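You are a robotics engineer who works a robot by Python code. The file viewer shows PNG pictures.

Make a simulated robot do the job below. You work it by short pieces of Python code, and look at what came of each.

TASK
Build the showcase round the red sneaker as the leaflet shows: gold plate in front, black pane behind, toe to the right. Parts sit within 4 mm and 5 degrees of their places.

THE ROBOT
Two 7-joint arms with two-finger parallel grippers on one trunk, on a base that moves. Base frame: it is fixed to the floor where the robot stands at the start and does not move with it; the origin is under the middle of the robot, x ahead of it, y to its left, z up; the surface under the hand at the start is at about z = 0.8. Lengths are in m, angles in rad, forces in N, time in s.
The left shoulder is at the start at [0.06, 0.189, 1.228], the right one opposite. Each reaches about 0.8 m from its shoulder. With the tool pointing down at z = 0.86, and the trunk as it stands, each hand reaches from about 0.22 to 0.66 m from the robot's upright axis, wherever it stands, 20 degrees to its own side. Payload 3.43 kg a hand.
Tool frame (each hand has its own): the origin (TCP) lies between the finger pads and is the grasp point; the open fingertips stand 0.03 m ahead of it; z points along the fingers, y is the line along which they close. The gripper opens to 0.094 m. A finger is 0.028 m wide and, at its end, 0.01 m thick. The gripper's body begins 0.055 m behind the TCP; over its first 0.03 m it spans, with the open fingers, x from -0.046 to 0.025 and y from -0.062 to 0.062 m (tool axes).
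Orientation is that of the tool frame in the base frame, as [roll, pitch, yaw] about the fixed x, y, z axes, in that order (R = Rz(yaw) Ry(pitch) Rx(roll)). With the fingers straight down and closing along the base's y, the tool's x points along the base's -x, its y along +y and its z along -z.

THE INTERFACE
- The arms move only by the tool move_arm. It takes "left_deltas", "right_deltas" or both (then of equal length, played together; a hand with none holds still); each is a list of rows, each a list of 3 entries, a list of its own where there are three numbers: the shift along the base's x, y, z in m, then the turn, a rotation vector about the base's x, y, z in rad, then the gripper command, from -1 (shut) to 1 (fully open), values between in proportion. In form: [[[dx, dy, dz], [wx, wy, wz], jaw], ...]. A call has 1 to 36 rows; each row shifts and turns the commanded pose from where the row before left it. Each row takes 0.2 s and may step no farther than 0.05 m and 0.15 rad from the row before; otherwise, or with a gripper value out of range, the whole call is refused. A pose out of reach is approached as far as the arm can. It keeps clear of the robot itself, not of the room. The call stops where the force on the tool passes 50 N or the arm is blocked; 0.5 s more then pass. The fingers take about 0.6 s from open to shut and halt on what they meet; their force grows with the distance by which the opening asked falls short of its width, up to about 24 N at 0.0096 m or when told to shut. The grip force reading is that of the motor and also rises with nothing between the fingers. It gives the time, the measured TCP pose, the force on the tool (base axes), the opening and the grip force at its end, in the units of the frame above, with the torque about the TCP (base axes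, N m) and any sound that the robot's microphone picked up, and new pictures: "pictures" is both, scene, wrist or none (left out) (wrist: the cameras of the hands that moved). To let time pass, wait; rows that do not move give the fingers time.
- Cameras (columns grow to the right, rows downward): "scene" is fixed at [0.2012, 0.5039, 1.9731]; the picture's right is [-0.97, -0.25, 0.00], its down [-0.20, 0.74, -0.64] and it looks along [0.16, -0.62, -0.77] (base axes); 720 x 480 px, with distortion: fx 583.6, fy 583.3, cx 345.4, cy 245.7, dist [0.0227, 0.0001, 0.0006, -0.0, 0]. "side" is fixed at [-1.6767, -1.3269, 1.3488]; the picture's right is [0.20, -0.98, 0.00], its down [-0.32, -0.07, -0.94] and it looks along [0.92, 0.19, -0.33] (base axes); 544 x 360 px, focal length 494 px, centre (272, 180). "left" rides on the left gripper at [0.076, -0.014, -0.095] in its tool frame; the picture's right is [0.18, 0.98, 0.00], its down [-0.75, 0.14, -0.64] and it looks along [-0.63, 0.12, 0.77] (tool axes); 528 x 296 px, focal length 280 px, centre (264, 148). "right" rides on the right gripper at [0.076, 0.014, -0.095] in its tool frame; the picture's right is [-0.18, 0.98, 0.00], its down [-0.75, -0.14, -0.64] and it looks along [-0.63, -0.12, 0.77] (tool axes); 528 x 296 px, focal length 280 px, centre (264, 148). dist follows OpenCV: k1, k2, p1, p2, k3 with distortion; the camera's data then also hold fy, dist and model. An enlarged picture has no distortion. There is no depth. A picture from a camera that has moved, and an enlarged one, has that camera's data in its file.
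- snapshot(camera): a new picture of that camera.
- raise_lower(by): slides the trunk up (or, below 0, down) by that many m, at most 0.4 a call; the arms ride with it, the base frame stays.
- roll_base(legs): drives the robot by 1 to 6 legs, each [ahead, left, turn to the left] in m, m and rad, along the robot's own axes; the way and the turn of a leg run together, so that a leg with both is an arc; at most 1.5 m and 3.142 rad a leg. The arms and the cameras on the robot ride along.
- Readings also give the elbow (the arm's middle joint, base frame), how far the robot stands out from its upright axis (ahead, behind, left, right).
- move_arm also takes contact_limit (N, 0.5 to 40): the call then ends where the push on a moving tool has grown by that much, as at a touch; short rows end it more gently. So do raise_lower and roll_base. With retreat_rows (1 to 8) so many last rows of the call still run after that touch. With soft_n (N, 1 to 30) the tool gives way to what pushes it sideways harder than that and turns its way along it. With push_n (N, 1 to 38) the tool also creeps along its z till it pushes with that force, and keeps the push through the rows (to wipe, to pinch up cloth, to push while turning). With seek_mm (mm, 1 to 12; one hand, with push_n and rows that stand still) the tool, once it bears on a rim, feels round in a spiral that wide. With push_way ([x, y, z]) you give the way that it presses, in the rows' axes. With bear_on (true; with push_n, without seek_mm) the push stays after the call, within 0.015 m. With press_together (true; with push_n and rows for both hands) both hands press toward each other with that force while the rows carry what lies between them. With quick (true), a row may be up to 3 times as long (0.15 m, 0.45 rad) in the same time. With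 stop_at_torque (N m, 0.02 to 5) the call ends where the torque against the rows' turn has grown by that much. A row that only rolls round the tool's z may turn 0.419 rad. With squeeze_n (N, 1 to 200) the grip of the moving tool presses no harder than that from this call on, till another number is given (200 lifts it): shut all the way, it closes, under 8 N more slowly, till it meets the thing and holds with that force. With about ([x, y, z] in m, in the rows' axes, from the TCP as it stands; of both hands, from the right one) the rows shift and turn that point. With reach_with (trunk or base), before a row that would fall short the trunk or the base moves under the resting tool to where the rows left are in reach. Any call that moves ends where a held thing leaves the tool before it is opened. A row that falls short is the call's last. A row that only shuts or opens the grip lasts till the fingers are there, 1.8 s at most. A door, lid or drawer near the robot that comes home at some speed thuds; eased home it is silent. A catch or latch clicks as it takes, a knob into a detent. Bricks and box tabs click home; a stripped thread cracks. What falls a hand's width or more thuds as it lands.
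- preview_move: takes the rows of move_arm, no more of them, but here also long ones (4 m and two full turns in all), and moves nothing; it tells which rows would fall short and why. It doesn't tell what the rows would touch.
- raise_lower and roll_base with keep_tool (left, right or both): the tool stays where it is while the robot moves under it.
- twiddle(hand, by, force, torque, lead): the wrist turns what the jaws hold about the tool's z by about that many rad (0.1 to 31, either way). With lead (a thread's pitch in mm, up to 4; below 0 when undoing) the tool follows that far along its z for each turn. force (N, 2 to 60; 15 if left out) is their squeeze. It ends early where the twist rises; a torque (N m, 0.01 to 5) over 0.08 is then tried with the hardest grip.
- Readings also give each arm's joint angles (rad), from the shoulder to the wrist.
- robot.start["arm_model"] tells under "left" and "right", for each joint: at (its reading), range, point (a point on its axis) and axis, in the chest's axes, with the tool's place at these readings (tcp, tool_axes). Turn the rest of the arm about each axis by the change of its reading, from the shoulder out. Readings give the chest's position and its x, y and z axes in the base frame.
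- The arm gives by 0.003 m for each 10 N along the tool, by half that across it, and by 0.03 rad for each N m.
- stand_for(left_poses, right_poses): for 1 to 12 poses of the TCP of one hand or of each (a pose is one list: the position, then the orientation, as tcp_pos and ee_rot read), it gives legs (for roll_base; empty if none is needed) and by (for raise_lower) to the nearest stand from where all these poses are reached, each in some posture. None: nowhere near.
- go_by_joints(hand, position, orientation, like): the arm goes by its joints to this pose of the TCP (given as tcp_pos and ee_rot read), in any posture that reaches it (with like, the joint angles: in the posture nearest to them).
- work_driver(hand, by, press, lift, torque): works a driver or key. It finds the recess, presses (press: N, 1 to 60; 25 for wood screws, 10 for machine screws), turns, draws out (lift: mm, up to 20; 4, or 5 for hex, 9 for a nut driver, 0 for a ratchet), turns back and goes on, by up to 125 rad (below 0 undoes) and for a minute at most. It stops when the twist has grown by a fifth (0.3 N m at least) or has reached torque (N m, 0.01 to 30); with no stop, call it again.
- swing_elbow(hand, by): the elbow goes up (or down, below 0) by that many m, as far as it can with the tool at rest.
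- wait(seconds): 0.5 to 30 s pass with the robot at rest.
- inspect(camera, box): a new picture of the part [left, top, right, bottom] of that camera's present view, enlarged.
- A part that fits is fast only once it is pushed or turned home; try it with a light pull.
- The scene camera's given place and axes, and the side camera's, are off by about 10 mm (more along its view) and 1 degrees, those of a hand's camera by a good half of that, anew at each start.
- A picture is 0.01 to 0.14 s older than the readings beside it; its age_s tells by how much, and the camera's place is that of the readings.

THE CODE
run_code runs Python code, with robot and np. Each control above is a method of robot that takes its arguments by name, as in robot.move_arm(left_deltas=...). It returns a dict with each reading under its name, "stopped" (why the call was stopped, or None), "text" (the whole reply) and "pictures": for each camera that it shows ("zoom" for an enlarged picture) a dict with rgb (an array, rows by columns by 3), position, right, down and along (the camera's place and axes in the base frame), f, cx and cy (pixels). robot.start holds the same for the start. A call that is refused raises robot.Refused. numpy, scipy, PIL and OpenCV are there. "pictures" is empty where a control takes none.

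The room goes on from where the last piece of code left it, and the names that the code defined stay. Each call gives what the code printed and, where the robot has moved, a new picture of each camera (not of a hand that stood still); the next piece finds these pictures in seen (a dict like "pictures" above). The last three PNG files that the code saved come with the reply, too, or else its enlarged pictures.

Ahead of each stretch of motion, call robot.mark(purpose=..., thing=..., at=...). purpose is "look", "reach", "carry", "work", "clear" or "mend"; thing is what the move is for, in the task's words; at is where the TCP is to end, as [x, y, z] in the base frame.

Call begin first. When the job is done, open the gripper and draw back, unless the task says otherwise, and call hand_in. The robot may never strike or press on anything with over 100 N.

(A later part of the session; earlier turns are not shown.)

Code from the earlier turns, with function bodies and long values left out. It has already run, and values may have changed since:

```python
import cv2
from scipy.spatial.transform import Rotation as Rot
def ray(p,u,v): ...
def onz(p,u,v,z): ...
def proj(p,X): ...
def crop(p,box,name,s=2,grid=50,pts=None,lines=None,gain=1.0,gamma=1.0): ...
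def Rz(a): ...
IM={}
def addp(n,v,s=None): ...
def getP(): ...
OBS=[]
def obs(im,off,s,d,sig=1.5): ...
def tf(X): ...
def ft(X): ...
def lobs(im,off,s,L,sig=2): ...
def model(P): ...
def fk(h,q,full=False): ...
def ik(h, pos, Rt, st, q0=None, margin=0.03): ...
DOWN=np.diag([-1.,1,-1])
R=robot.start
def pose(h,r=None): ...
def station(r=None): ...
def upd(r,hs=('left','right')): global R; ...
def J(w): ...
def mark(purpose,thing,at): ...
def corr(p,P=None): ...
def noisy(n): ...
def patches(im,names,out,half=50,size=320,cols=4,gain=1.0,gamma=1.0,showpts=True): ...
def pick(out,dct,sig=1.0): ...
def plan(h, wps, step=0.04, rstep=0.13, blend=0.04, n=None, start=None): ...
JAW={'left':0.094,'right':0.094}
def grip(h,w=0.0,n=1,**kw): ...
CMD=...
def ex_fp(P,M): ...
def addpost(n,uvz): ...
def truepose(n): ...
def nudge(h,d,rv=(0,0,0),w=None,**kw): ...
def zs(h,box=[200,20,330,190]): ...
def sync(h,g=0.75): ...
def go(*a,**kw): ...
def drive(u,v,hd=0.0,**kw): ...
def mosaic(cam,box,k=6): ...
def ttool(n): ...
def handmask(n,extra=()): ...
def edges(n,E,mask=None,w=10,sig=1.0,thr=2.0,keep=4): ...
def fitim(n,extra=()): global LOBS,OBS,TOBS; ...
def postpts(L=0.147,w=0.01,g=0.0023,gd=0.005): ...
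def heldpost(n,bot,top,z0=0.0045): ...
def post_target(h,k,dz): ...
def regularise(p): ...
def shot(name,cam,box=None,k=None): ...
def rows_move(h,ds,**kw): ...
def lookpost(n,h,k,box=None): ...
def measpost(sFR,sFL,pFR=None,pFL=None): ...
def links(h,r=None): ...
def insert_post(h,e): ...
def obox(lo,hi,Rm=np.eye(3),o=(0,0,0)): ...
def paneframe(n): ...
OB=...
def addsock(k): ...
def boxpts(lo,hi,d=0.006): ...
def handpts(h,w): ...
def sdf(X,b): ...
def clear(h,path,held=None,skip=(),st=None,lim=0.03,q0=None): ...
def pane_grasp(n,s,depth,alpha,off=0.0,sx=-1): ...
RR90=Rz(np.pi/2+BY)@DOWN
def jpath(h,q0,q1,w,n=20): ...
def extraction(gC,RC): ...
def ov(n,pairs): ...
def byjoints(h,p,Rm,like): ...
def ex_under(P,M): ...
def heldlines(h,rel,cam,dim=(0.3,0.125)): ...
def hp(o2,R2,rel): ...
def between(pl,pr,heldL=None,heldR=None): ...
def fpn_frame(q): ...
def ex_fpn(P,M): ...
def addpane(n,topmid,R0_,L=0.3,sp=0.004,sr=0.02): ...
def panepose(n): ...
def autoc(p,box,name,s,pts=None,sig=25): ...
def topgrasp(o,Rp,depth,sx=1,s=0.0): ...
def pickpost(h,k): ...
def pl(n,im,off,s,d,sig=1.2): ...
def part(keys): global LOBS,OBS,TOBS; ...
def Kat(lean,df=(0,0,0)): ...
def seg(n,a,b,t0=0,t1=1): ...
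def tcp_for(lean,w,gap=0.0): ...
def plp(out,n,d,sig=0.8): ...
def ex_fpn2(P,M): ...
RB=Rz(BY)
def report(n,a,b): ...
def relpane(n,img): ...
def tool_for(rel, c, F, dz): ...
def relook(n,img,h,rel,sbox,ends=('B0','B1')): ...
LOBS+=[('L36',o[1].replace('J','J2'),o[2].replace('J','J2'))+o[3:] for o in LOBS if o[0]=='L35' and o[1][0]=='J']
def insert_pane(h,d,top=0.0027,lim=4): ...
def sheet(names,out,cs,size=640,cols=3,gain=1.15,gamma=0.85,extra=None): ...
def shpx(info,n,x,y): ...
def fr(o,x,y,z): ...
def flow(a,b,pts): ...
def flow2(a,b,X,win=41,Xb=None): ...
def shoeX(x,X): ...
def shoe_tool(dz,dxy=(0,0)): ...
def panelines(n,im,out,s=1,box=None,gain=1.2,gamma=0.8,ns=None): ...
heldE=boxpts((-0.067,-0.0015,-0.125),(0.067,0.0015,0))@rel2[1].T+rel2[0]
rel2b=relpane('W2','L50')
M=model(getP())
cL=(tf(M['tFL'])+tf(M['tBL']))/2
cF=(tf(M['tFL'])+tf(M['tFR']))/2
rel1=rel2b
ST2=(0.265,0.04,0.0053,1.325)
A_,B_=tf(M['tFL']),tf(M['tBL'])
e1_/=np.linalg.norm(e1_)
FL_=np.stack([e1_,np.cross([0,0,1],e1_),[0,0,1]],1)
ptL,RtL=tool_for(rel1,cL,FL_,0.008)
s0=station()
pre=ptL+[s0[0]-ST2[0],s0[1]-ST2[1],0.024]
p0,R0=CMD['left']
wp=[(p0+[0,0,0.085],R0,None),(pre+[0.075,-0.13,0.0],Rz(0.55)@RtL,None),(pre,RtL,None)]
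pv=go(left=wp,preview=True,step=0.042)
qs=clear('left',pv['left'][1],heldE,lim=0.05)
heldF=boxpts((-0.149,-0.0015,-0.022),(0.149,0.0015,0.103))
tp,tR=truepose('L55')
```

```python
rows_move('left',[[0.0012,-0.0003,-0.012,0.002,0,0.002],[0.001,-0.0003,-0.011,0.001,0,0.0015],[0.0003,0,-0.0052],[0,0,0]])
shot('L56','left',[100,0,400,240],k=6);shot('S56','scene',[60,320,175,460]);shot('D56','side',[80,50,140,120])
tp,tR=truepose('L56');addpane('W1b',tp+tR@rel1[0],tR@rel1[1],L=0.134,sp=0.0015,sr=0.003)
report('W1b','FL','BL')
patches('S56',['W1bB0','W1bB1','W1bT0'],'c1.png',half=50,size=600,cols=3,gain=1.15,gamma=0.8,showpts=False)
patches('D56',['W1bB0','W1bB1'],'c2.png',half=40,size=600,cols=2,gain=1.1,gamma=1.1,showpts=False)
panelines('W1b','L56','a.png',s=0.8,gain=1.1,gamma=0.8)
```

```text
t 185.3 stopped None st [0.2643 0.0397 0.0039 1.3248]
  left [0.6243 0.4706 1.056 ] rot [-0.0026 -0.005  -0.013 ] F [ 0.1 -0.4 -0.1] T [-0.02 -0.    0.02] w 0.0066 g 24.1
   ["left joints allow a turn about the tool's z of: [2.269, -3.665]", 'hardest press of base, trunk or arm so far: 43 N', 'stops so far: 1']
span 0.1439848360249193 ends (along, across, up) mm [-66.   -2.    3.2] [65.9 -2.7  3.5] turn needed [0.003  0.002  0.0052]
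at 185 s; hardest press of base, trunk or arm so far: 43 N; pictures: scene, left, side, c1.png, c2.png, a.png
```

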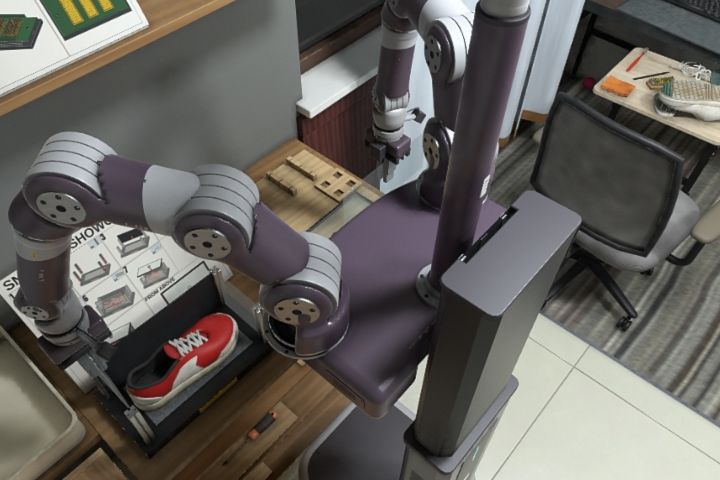

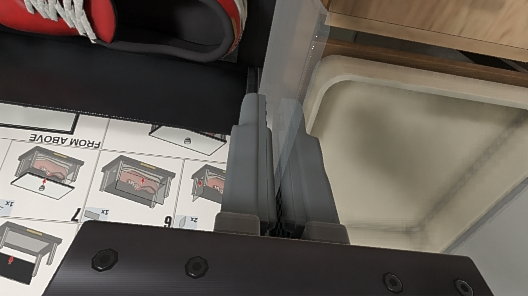

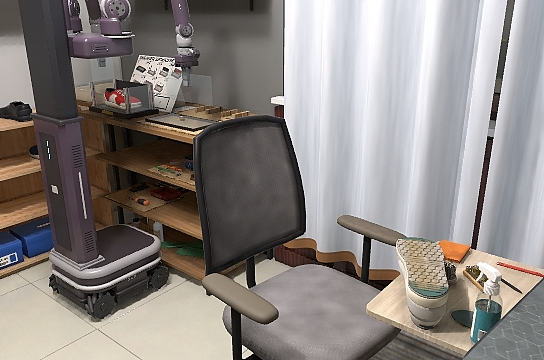

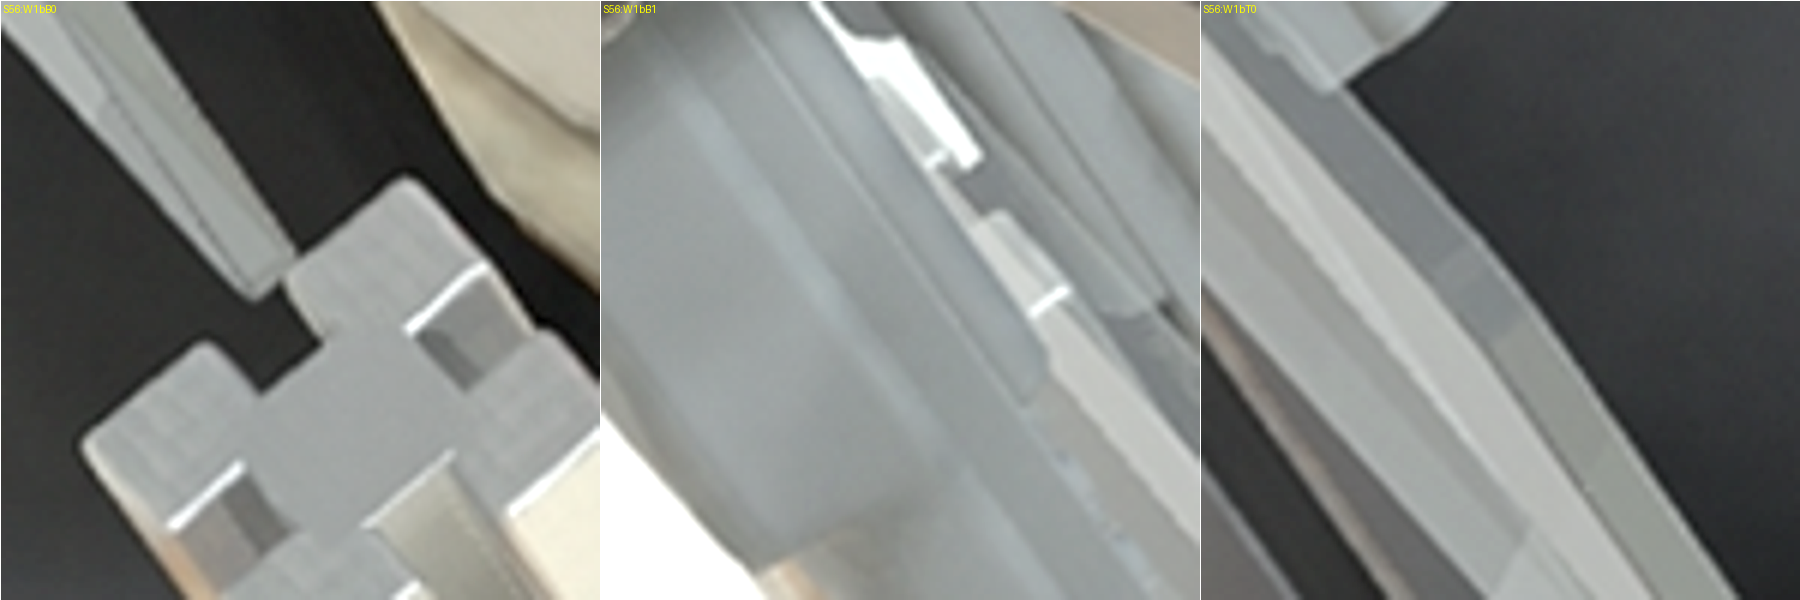

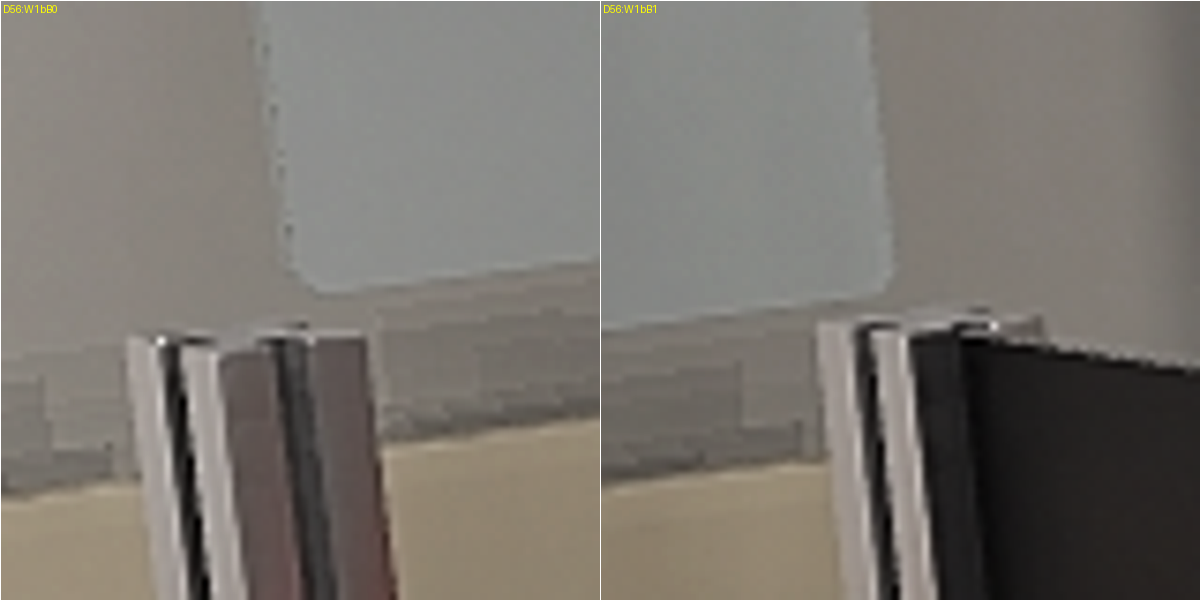

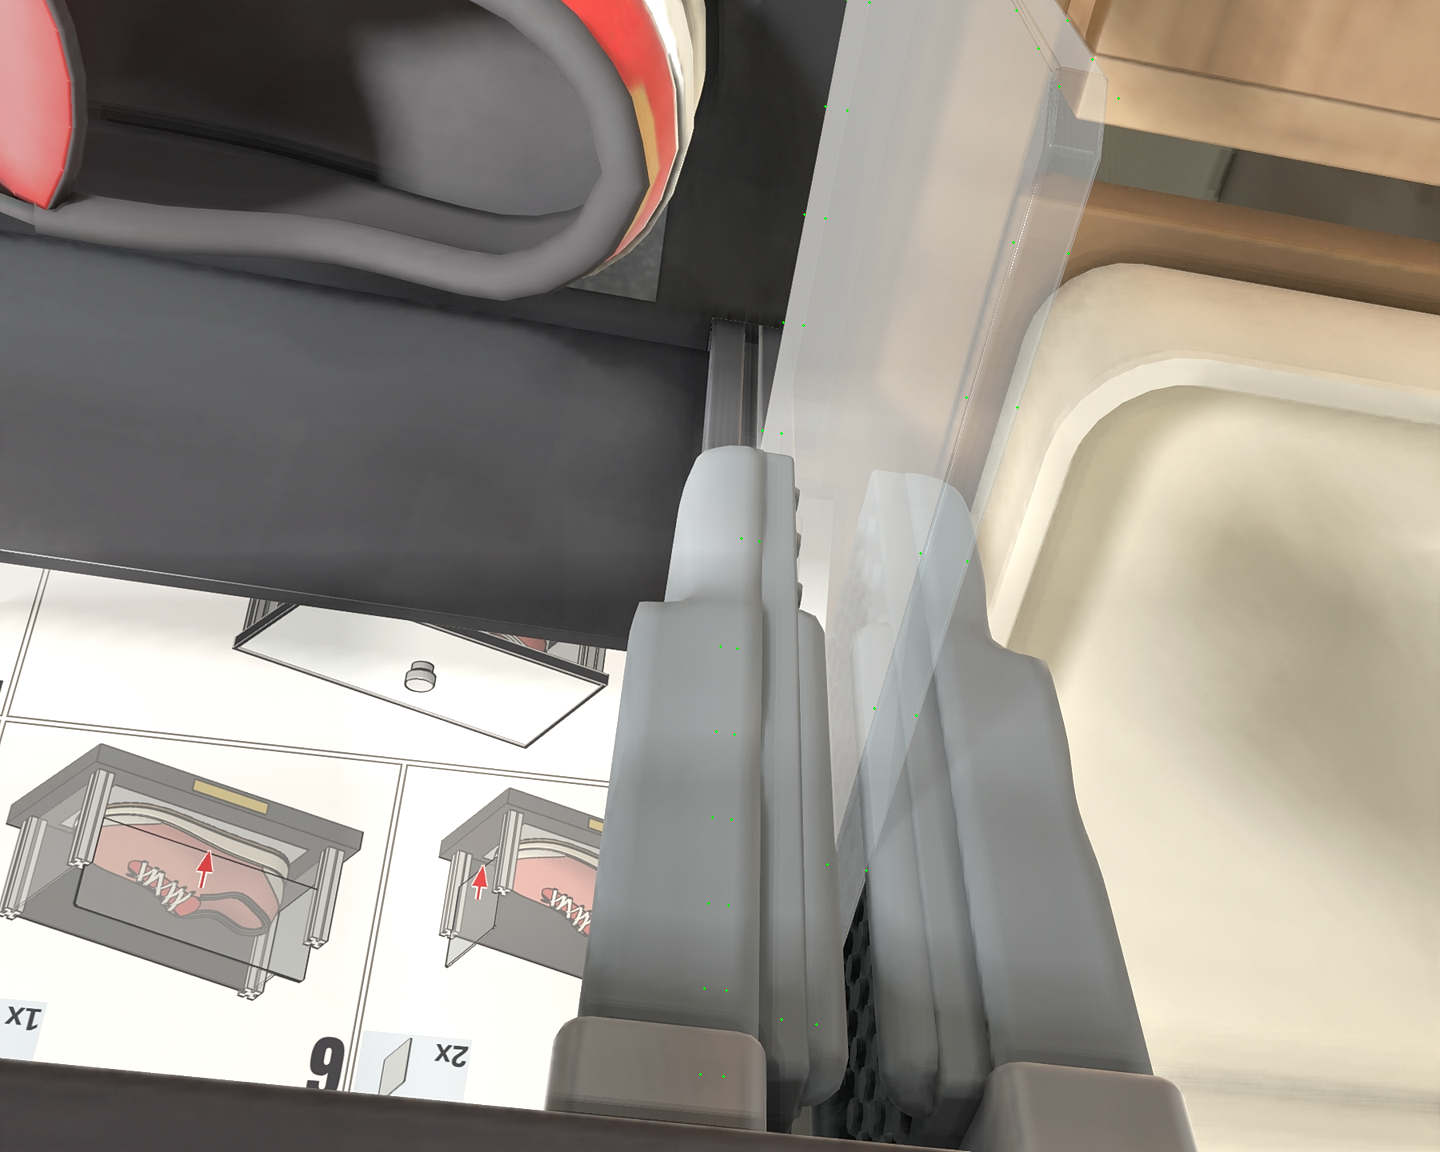

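```python
plp('c1.png','W1b',{'T0m-B0m':[(138,15),(215,130),(290,240),(1540,322),(1730,588)],'B0p-B1p':[(15,40),(130,167),(238,288)],'T0m-T1m':[(1350,95),(1475,232)]},sig=0.5)
plp('c1.png','W1b',{'B0p-B1p':[(1215,300),(1480,592)]},sig=1.0)
pick('c1.png',{'tFLBR':(407,172),'tFLBL':(77,446)},sig=0.6)
plp('c2.png','W1b',{'B0m-B1m':[(335,291),(580,259),(620,329),(860,298)],'T0p-B0p':[(255,60),(282,250)],'T1m-B1m':[(873,60),(895,260)]},sig=0.6)
pick('c2.png',{'tFLFL':(127,339),'tFLBR':(368,335),'tBLFL':(817,322)},sig=0.8)
pl('W1b','L56',(0,0),0.8,{'T0m-T1m':[(1046,150),(1010,275),(944,480),(874,708)],'T0p-T1p':[(1100,160),(1040,340),(970,555),(917,715)],'T0m-B0m':[(1013,0),(1052,67)],'T0p-B0p':[(1057,0),(1107,78)],'B0m-B1m':[(847,0),(806,215),(762,445)]},sig=2.5)
obs('L56',(0,0),0.8,{'mBL':(656,300)},sig=1.5);lobs('L56',(0,0),0.8,[('mFL','mBL',665,215),('mBL','mBR',575,289)],sig=1.5)
part(['fpn_W1b','n_L56']);c_,F_,o_,R_=report('W1b','FL','BL')
M=model(getP())
for n_ in('S56','D56','L56'):
    p=corr(IM[n_]);print([(o[1],(proj(p,M[o[1]])[0]-o[2:4]).round(1)) for o in OBS if o[0]==n_])
rel1b=relpane('W1b','L56');print(rel1b[0],rel1b[1].round(4))
```

```text
n_L56 [ 0.0001  0.0006  0.0006 -0.0004 -0.0001  0.0002] +- [0.0003 0.0001 0.0005 0.0008 0.0008 0.0009]
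fpn_W1b [0.6244 0.4715 1.0798 0.0002 0.0031 0.0011] +- [0.0003 0.0001 0.0003 0.0007 0.0023 0.0016]
rms 1.4843988463276667 []
span 0.1439848360249193 ends (along, across, up) mm [-66.8  -1.5   4.5] [65.1 -2.1  4.4] turn needed [ 0.0028 -0.0011  0.0041]
[('tFLBR', array([-0.3,  0.5])), ('tFLBL', array([ 1. , -0.9]))]
[('tFLFL', array([0.6, 0. ])), ('tFLBR', array([0.5, 0. ])), ('tBLFL', array([0.5, 0.3]))]
[('mBL', array([-1.3,  2. ]))]
[-0.0008  0.     -0.0232] [[-1.     -0.0002 -0.005 ]
 [-0.0002  1.     -0.0002]
 [ 0.005  -0.0002 -1.    ]]
at 185 s; hardest press of base, trunk or arm so far: 43 N; pictures: none, as the robot has not moved
```

```python
rows_move('left',[[0.0005,0.0011,-0.0013,0.001,0,0.002],[0.0002,0.0005,-0.001,0,0,0.001],[0,0,0]])
shot('S57','scene',[60,320,175,460]);shot('D57','side',[80,50,140,120])
addpane('W1c',o_+[0.0007,0.0016,-0.0023],R_,L=0.134,sp=0.001,sr=0.002)
patches('S57',['W1cB0','W1cT0'],'c1.png',half=50,size=600,cols=2,gain=1.15,gamma=0.8,showpts=False)
patches('D57',['W1cB0','W1cB1'],'c2.png',half=40,size=600,cols=2,gain=1.4,gamma=1.3,showpts=False)
```

```text
t 186.1 stopped None st [0.2643 0.0396 0.0039 1.3248]
  left [0.6246 0.4722 1.0544] rot [-0.0026 -0.002  -0.003 ] F [ 0.1 -0.9  0.1] T [-0.01  0.02  0.  ] w 0.0066 g 23.6
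   ["left joints allow a turn about the tool's z of: [2.269, -3.665]", 'hardest press of base, trunk or arm so far: 43 N', 'stops so far: 1']
at 186 s; hardest press of base, trunk or arm so far: 43 N; pictures: scene, side, c1.png, c2.png
```

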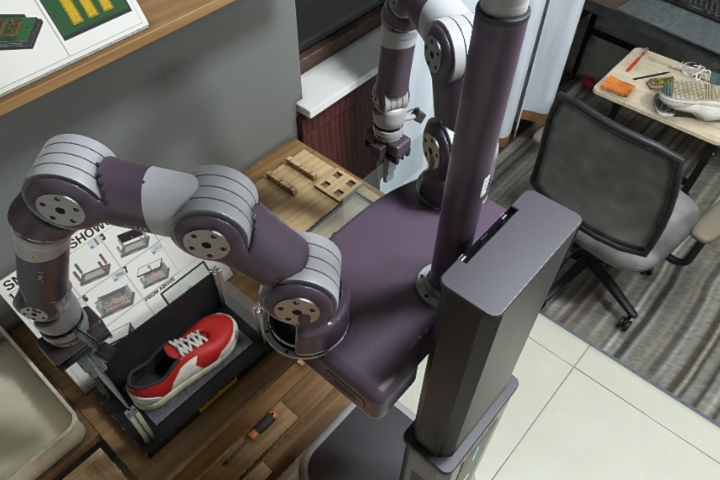

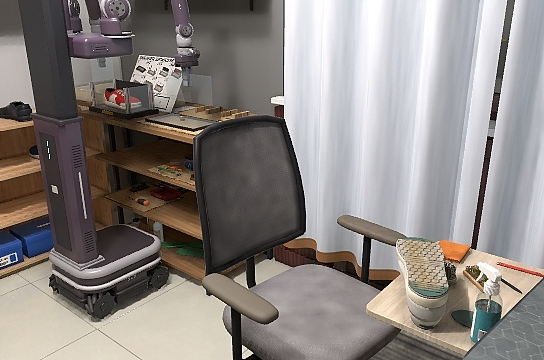

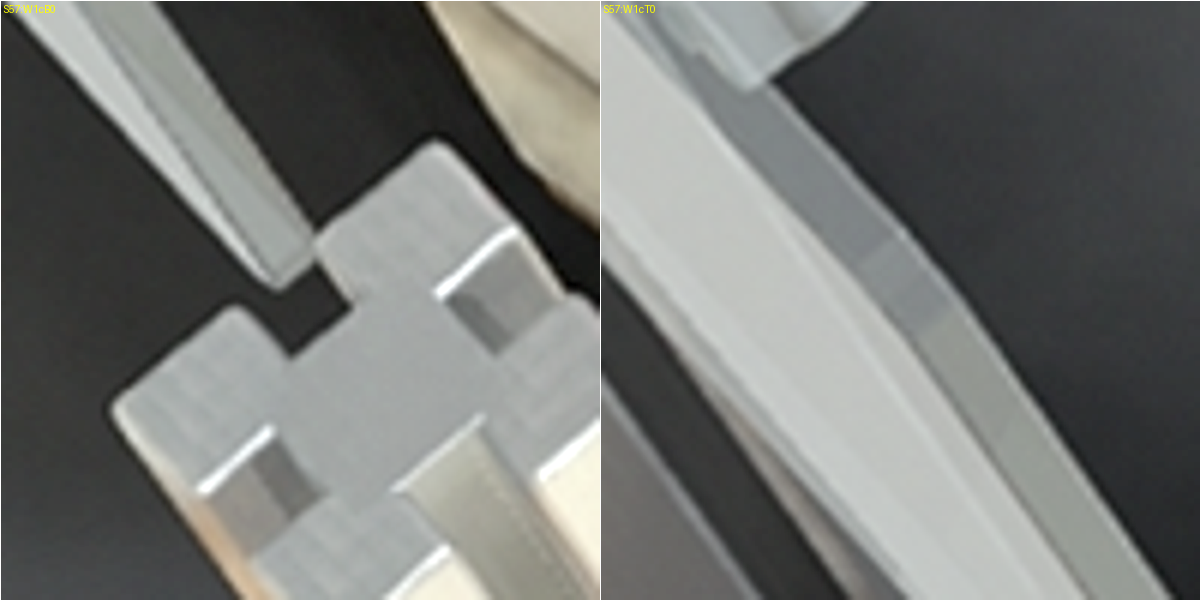

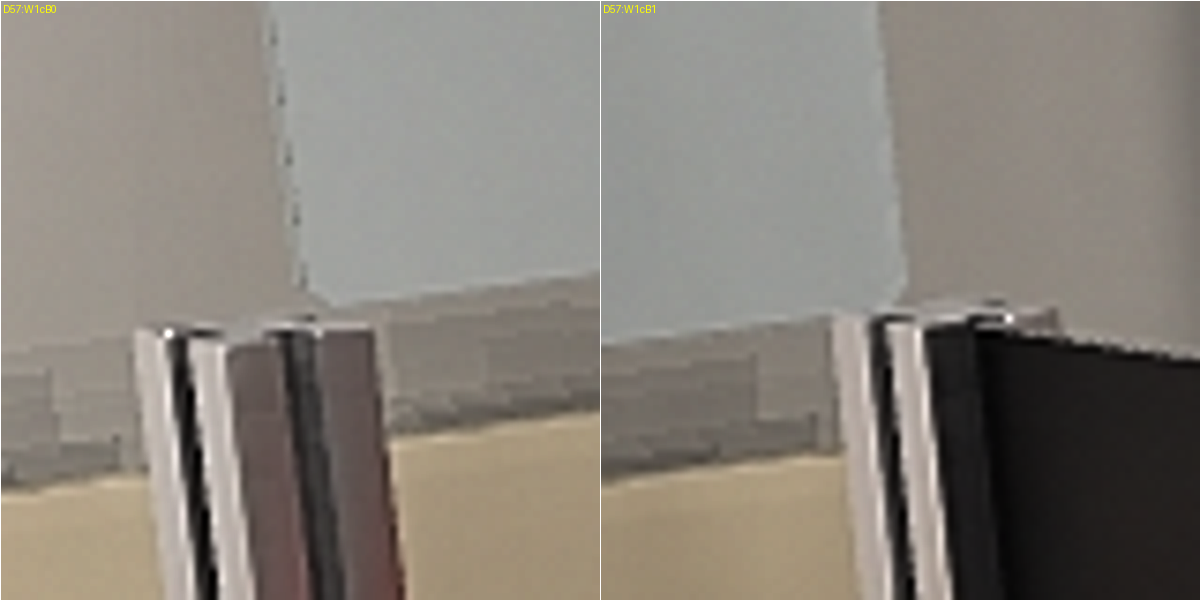

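```python
shot('L57','left',[100,0,400,240],k=6)
plp('c1.png','W1c',{'T0m-B0m':[(165,15),(242,130),(310,228),(962,305),(1163,588)],'B0p-B1p':[(30,15),(150,157),(260,277)],'T0m-T1m':[(780,92),(900,222)]},sig=0.5)
plp('c1.png','W1c',{'B0p-B1p':[(615,280),(900,592)]},sig=1.0)
plp('c2.png','W1c',{'B0m-B1m':[(345,306),(580,274),(620,341),(820,316)],'T0p-B0p':[(262,60),(292,260)],'T1m-B1m':[(884,60),(907,270)]},sig=0.6)
pl('W1c','L57',(0,0),0.8,{'T0m-T1m':[(1046,150),(1010,275),(944,480),(874,708)],'T0p-T1p':[(1100,160),(1040,340),(970,555),(917,715)],'T0m-B0m':[(1013,0),(1052,67)],'T0p-B0p':[(1057,0),(1107,78)],'B0m-B1m':[(847,0),(806,215),(762,445)]},sig=2.5)
# carry the hand picture's landmarks over from L56 by matching
def carry_marks(a,b,P_,win=60,sr=40):
    A=IM[a]['rgb'].astype(np.float32).mean(2);B=IM[b]['rgb'].astype(np.float32).mean(2);out=[]
    for x,y in P_:
        T_=cv2.getRectSubPix(A,(2*win+1,2*win+1),(x-0.5,y-0.5));S_=cv2.getRectSubPix(B,(2*(win+sr)+1,)*2,(x-0.5,y-0.5));r_=cv2.matchTemplate(S_,T_,cv2.TM_CCOEFF_NORMED);j_,i_=np.unravel_index(r_.argmax(),r_.shape)
        sub=lambda a0,a1,a2:0.5*(a0-a2)/(a0-2*a1+a2)
        out.append((x+i_-sr+sub(*r_[j_,i_-1:i_+2]),y+j_-sr+sub(*r_[j_-1:j_+2,i_]),r_.max()))
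    return np.array(out)
P_=np.array([(656,300),(70,205),(404,765),(100,745),(607,685),(600,170),(7,718)])/0.8
p6=corr(IM['L56']);LF=OB['leaflet']
def onleaf(p,x,y):
    o,d=ray(p,x,y);o=tf(o);d=tf(d);n_=LF[1][:,int(np.argmin(LF[2]))];return o+d*((LF[0]-o)@n_)/(d@n_)
X3=[tf(onz(p6,*P_[0],0.8258)),tf(onz(p6,*P_[1],0.913)),onleaf(p6,*P_[2]),onleaf(p6,*P_[3]),onleaf(p6,*P_[4]),tf(onz(p6,*P_[5],0.912))]
Q_=carry_marks('L56','L57',P_[:6],win=35);print(np.c_[Q_[:,:2]-P_[:6],Q_[:,2]].round(2))
for i,(X_,q_) in enumerate(zip(X3,Q_)):
    addp('X_lm%d'%i,ft(X_),1e-5);OBS.append(('L57','lm%d'%i,q_[0],q_[1],1.0))
part(['fpn_W1c','n_L57']);c_,F_,o_,R_=report('W1c','FL','BL')
```

```text
[[-10.24   1.14   1.  ]
 [-23.01  -7.06   1.  ]
 [-17.71   3.49   0.91]
 [-21.61   0.56   0.97]
 [-13.78   4.22   0.87]
 [-12.29  -1.79   0.99]]
fpn_W1c [0.6252 0.4727 1.0773 0.0002 0.0014 0.0057] +- [0.0002 0.0001 0.0002 0.0007 0.0017 0.0018]
n_L57 [ 0.0002  0.0004  0.     -0.0008 -0.0004  0.0003] +- [0.0001 0.0001 0.0003 0.0008 0.0006 0.0006]
rms 1.2837122405489556 []
span 0.1439848360249193 ends (along, across, up) mm [-66.1  -0.6   2.2] [65.8 -0.4  1.9] turn needed [ 0.0027 -0.0025 -0.0016]
at 186 s; hardest press of base, trunk or arm so far: 43 N; pictures: 1233_zoom.png, 1234_zoom.png, 1235_zoom.png
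```

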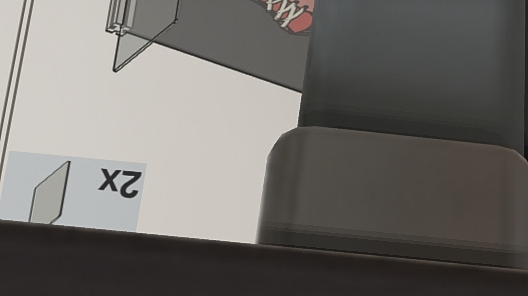

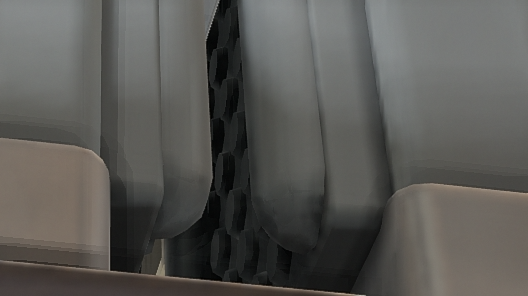

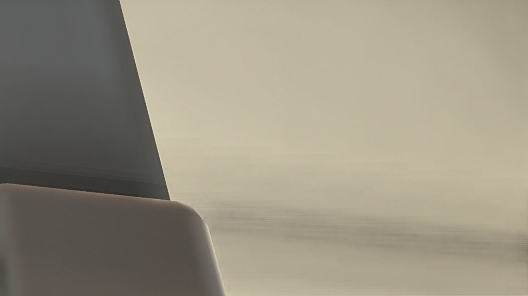

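```python
mark('carry','second clear end pane',pose('left')[0]-[0,0,0.127])
insert_pane('left',[0.0001,0.0004],top=0.0020,lim=4)
shot('S58','scene',[60,330,175,460]);shot('D58','side',[80,60,160,125])
crop(IM['S58'],[0,0,690,780],'a.png',s=1.5,grid=0,gain=1.2,gamma=0.8);crop(IM['D58'],[0,0,480,390],'b.png',s=2.5,grid=0,gain=1.2,gamma=0.8)
```

```text
t 192.5 stopped stopped in row 16 (left hand): the force on the tool changed by as much as was asked; the commanded pose now lies on the row's line, as far along as the tool got st [0.2644 0.0398 0.0039 1.3247]
  left [0.6257 0.4724 0.9272] rot [-0.0006 -0.004  -0.002 ] F [ 0.7 -0.7  0.3] T [-0.05  0.07  0.04] w 0.0066 g 24.0
   ["left joints allow a turn about the tool's z of: [2.269, -3.665]", 'hardest press of base, trunk or arm so far: 43 N', 'stops so far: 1', "stopped in row 16 (left hand): the force on the tool changed by as much as was asked; the commanded pose now lies on the row's line, as far along as the tool got"]
went down 0.12719999999999987 of 0.128
at 193 s; hardest press of base, trunk or arm so far: 43 N; pictures: scene, left, side, a.png, b.png
```

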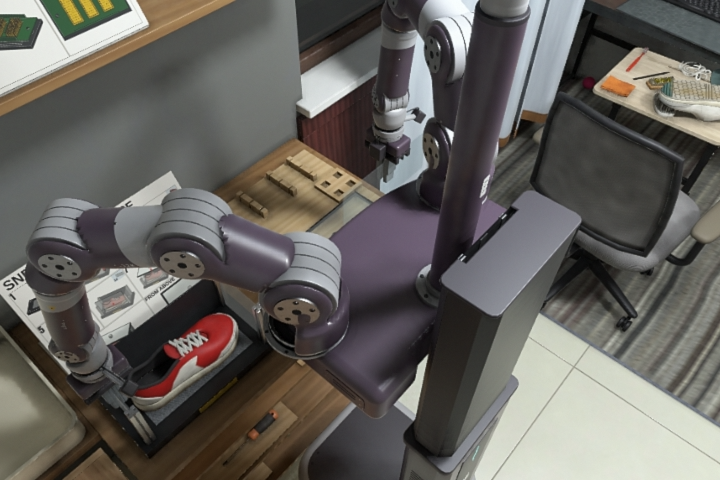

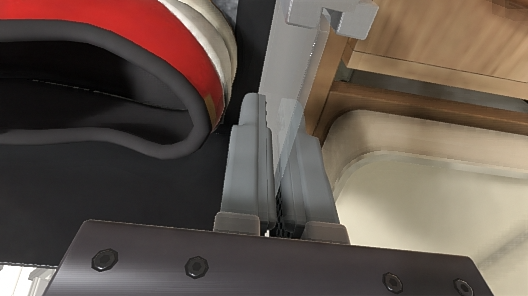

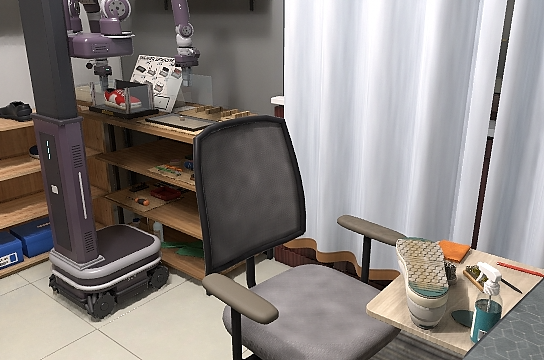

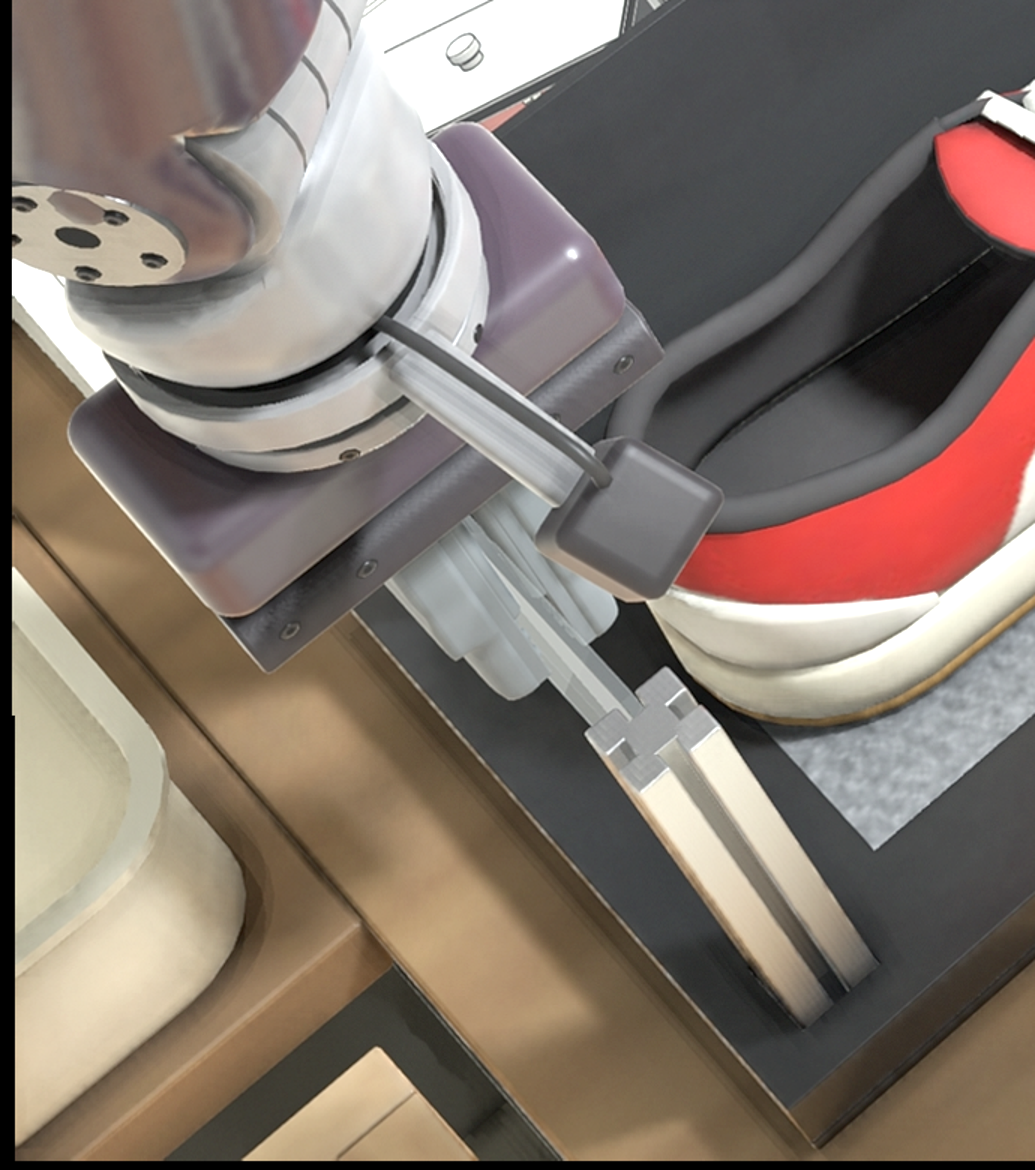

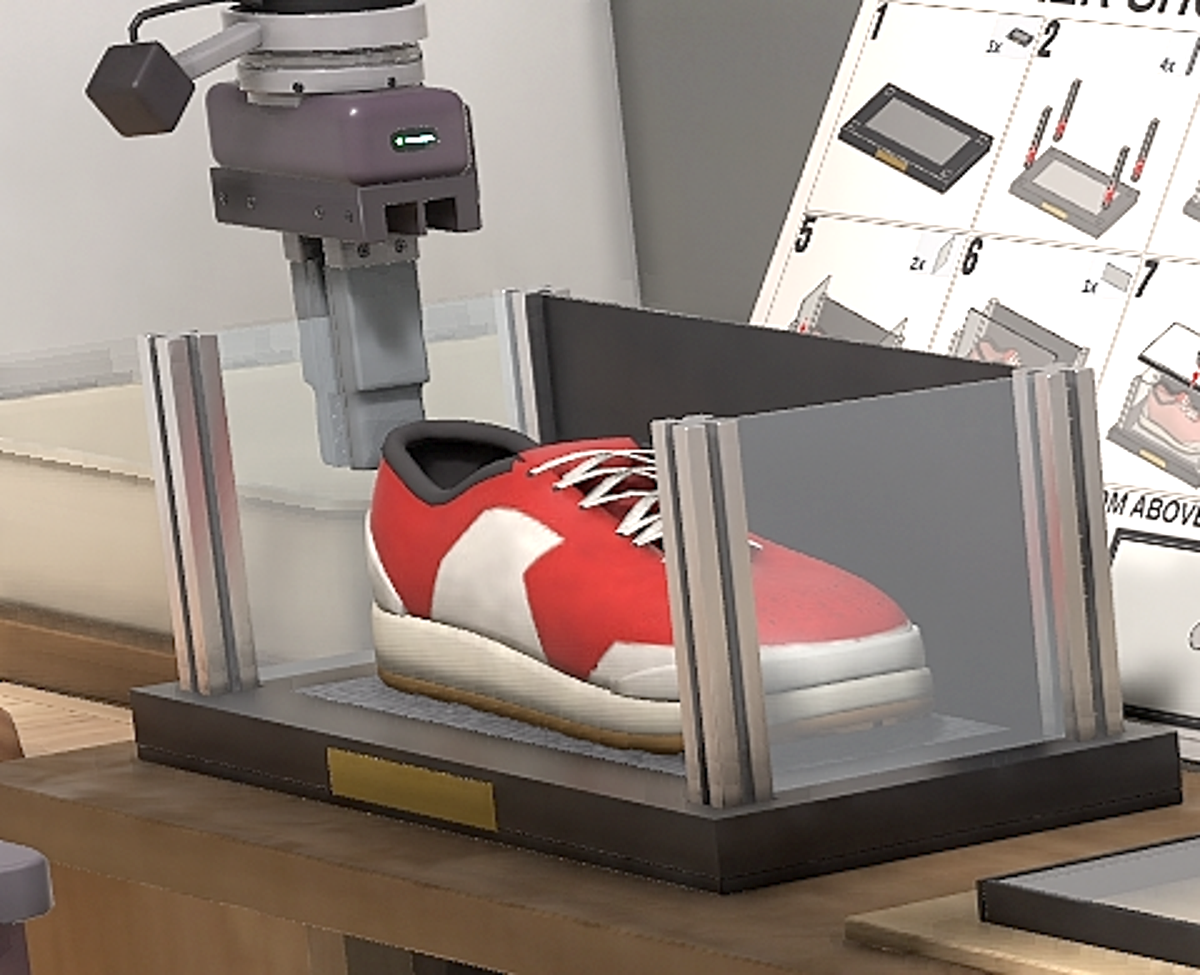

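```python
OB['endL']=obox((-0.066,-0.0015,0.825),(0.066,0.0015,0.951),RB,(cL[0],cL[1],0))
for k in('shelfL','tub','shoes','wallL','leaflet'): print(k,OB[k][0].round(3),OB[k][2].round(3))
shot('S59','scene',[235,280,285,350]);patches('S59',['tFR'],'c1.png',half=100,size=700,cols=1,gain=1.2,gamma=0.8)
relF=relpane('H','R'+'')if False else None
print([k for k in IM if k.startswith('R')],[ (n,set(o[0] for o in LOBS if o[1].startswith(n))) for n in('H','K')])
qR,_,_=ik('right',cF+[0,0,0.11],RR90,station(),np.array([-1.1,1.2,0,1.1,0,0.7,0.4]));qR2,_,_=ik('right',cF+[0,0,-0.023],RR90,station(),qR);qR3,_,_=ik('right',np.array([0.624,0.3176,0.99]),RR90,station(),qR)
def armline(h,q,st=None):
    st=st or station();L=fk(h,q,True)[2]@Rz(st[2]).T+[st[0],st[1],st[3]];t=Rz(st[2])@fk(h,q)[0]+[st[0],st[1],st[3]]
    L=np.vstack([L,t]);return np.concatenate([np.linspace(L[j],L[j+1],10) for j in range(len(L)-1)])
from scipy.spatial.distance import cdist
for tgt in[(0.62,0.56,1.03),(0.58,0.57,1.03),(0.55,0.57,1.02),(0.60,0.60,1.0)]:
    q_=clear('left',[(np.array(tgt),DOWN,0.016)],lim=0.15)[-1];A_=armline('left',q_)
    print('  ',tgt,'elbow',A_[30].round(3),'to right arm',[round(cdist(A_,armline('right',qq)).min(),3) for qq in(qR,qR2,qR3)])
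    cam=tf(corr(IM['S59'])['position'])
    print('   sight',{k:round(cdist(A_,np.linspace(cam,tf(M['t'+k]),200)).min(),3) for k in('FL','BL','FR')})
```

```text
shelfL [0.21  0.735 1.55 ] [0.81  0.115 0.2  ]
tub [0.828 0.692 0.855] [0.172 0.147 0.055]
shoes [0.11  0.695 0.46 ] [0.51  0.145 0.46 ]
wallL [0.05 0.87 1.  ] [1.05 0.03 1.  ]
leaflet [0.852 0.295 0.919] [0.03  0.211 0.15 ]
['R1', 'R2', 'R4', 'R6', 'R7', 'R2_t', 'R4_t', 'R12', 'R13', 'R14', 'R15', 'R16', 'R17', 'R22', 'R23'] [('H', {'D22', 'S22', 'R22'}), ('K', {'S25', 'L31', 'L28'})]
left ik err 0.0 mm q end [ 0.83  0.85  0.36  1.41 -0.    0.52 -0.83] {'fore/shelfL': (45, 0), 'hand/shoes': (80, 0), 'hand/endL': (83, 0), 'hand/postFL': (87, 0), 'hand/postBL': (92, 0), 'hand/tub': (92, 0), 'hand/black': (109, 0), 'upper/shelfL': (112, 0), 'hand/shelfL': (122, 0), 'hand/shoe': (125, 0)}
   (0.62, 0.56, 1.03) elbow [0.51  0.438 1.452] to right arm [np.float64(0.146), np.float64(0.166), np.float64(0.203)]
   sight {'FL': np.float64(0.129), 'BL': np.float64(0.08), 'FR': np.float64(0.056)}
left ik err 0.0 mm q end [ 0.92  0.81  0.38  1.49 -0.    0.46 -0.92] {'fore/shelfL': (35, 0), 'hand/shoes': (80, 0), 'hand/postFL': (83, 0), 'hand/endL': (90, 0), 'upper/shelfL': (101, 0), 'hand/tub': (109, 0), 'hand/shelfL': (120, 0), 'hand/postBL': (125, 0), 'hand/shoe': (132, 0), 'hand/black': (141, 0)}
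   (0.58, 0.57, 1.03) elbow [0.488 0.449 1.461] to right arm [np.float64(0.154), np.float64(0.167), np.float64(0.205)]
   sight {'FL': np.float64(0.113), 'BL': np.float64(0.087), 'FR': np.float64(0.055)}
left ik err 0.0 mm q end [ 0.98  0.8   0.4   1.55 -0.    0.39 -0.98] {'fore/shelfL': (33, 0), 'hand/shoes': (70, 0), 'hand/postFL': (77, 0), 'hand/endL': (85, 0), 'upper/shelfL': (93, 0), 'hand/tub': (121, 0), 'hand/shoe': (127, 0), 'hand/shelfL': (130, 0), 'hand/postBL': (146, 0)}
   (0.55, 0.57, 1.02) elbow [0.474 0.457 1.462] to right arm [np.float64(0.159), np.float64(0.167), np.float64(0.206)]
   sight {'FL': np.float64(0.098), 'BL': np.float64(0.084), 'FR': np.float64(0.054)}
left ik err 0.0 mm q end [ 0.92  0.98  0.35  1.27 -0.    0.54 -0.92] {'fore/shelfL': (26, 0), 'hand/shoes': (50, 0), 'hand/tub': (73, 0), 'upper/shelfL': (85, 0), 'hand/postFL': (102, 0), 'hand/endL': (108, 0), 'hand/postBL': (124, 0), 'hand/black': (142, 0), 'hand/shoe': (143, 0)}
   (0.6, 0.6, 1.0) elbow [0.498 0.465 1.419] to right arm [np.float64(0.152), np.float64(0.167), np.float64(0.205)]
   sight {'FL': np.float64(0.141), 'BL': np.float64(0.115), 'FR': np.float64(0.049)}
at 193 s; hardest press of base, trunk or arm so far: 43 N; pictures: c1.png
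```

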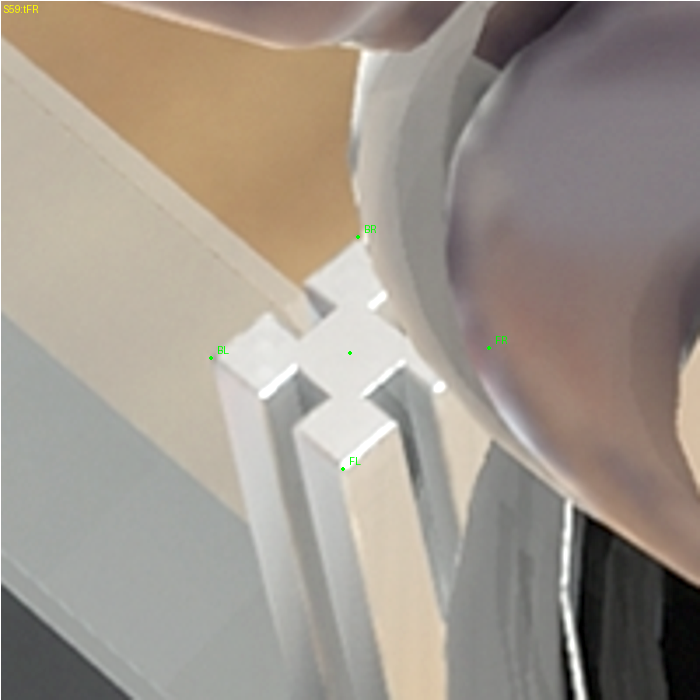

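```python
p0,R0=CMD['left'];rest=np.array([0.63,0.556,1.03])
JAW0=JAW['left'];JAW['left']=0.016
wp=[(p0+[0,0,0.10],R0,0.016),(rest,R0,0.04)]
pa=plan('left',wp,0.04,start=CMD['left'])[1];JAW['left']=JAW0;qs=clear('left',pa,lim=0.06)
mark('clear','second clear end pane',rest)
grip('left',0.016)
go(left=wp,step=0.04)
relF=relpane('H','R22');print(relF[0],relF[1].round(4))
shot('S60','scene',[80,255,290,465]);crop(IM['S60'],[0,0,1260,1260],'a.png',s=1,grid=0,gain=1.2,gamma=0.8)
shot('R60','right',[130,0,400,240],k=6)
tp,tR=truepose('R60');addpane('N0',tp+tR@relF[0],tR@relF[1],L=0.298,sp=0.001,sr=0.003)
panelines('N0','R60','b.png',s=0.8,gain=1.0,gamma=1.0)
shot('D60','side',[150,55,225,125]);panelines('N0','D60','c.png',s=2.5,gain=1.0,gamma=1.0)
```

```text
left ik err 0.0 mm q end [ 0.81  0.88  0.31  1.42  0.    0.52 -0.82] {'hand/endL': (5, 0), 'hand/shoe': (6, 0), 'hand/postBL': (46, 0), 'hand/postFL': (48, 0), 'fore/shelfL': (49, 5), 'hand/black': (55, 0), 'hand/tub': (56, 0), 'hand/shoes': (57, 0)}
t 193.1 stopped None st [0.2644 0.0397 0.0039 1.3248]
  left [0.625  0.4721 0.9269] rot [ 0.0006 -0.004  -0.002 ] F [-0.6  1.2 -0.7] T [-0.03 -0.04 -0.01] w 0.0159 g 0.0
   ["left joints allow a turn about the tool's z of: [2.269, -3.665]", 'hardest press of base, trunk or arm so far: 43 N', 'stops so far: 1']
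t 194.9 stopped None st [0.2642 0.0395 0.0039 1.3248]
  left [0.6295 0.5547 1.0291] rot [ 0.0016 -0.005  -0.005 ] F [-0.6  0.7 -1.3] T [-0.01  0.02 -0.04] w 0.0402 g 0.1
   ["left joints allow a turn about the tool's z of: [2.094, -3.84]", 'hardest press of base, trunk or arm so far: 43 N', 'stops so far: 1']
   err left [-0.5 -1.3 -0.9] [ 0.0022 -0.001  -0.003 ]
[-0.0075 -0.0014  0.0633] [[ 1.      0.0028  0.0069]
 [ 0.0028 -1.      0.0073]
 [ 0.0069 -0.0073 -0.9999]]
at 195 s; hardest press of base, trunk or arm so far: 43 N; pictures: scene, left, side, a.png, b.png, c.png
```

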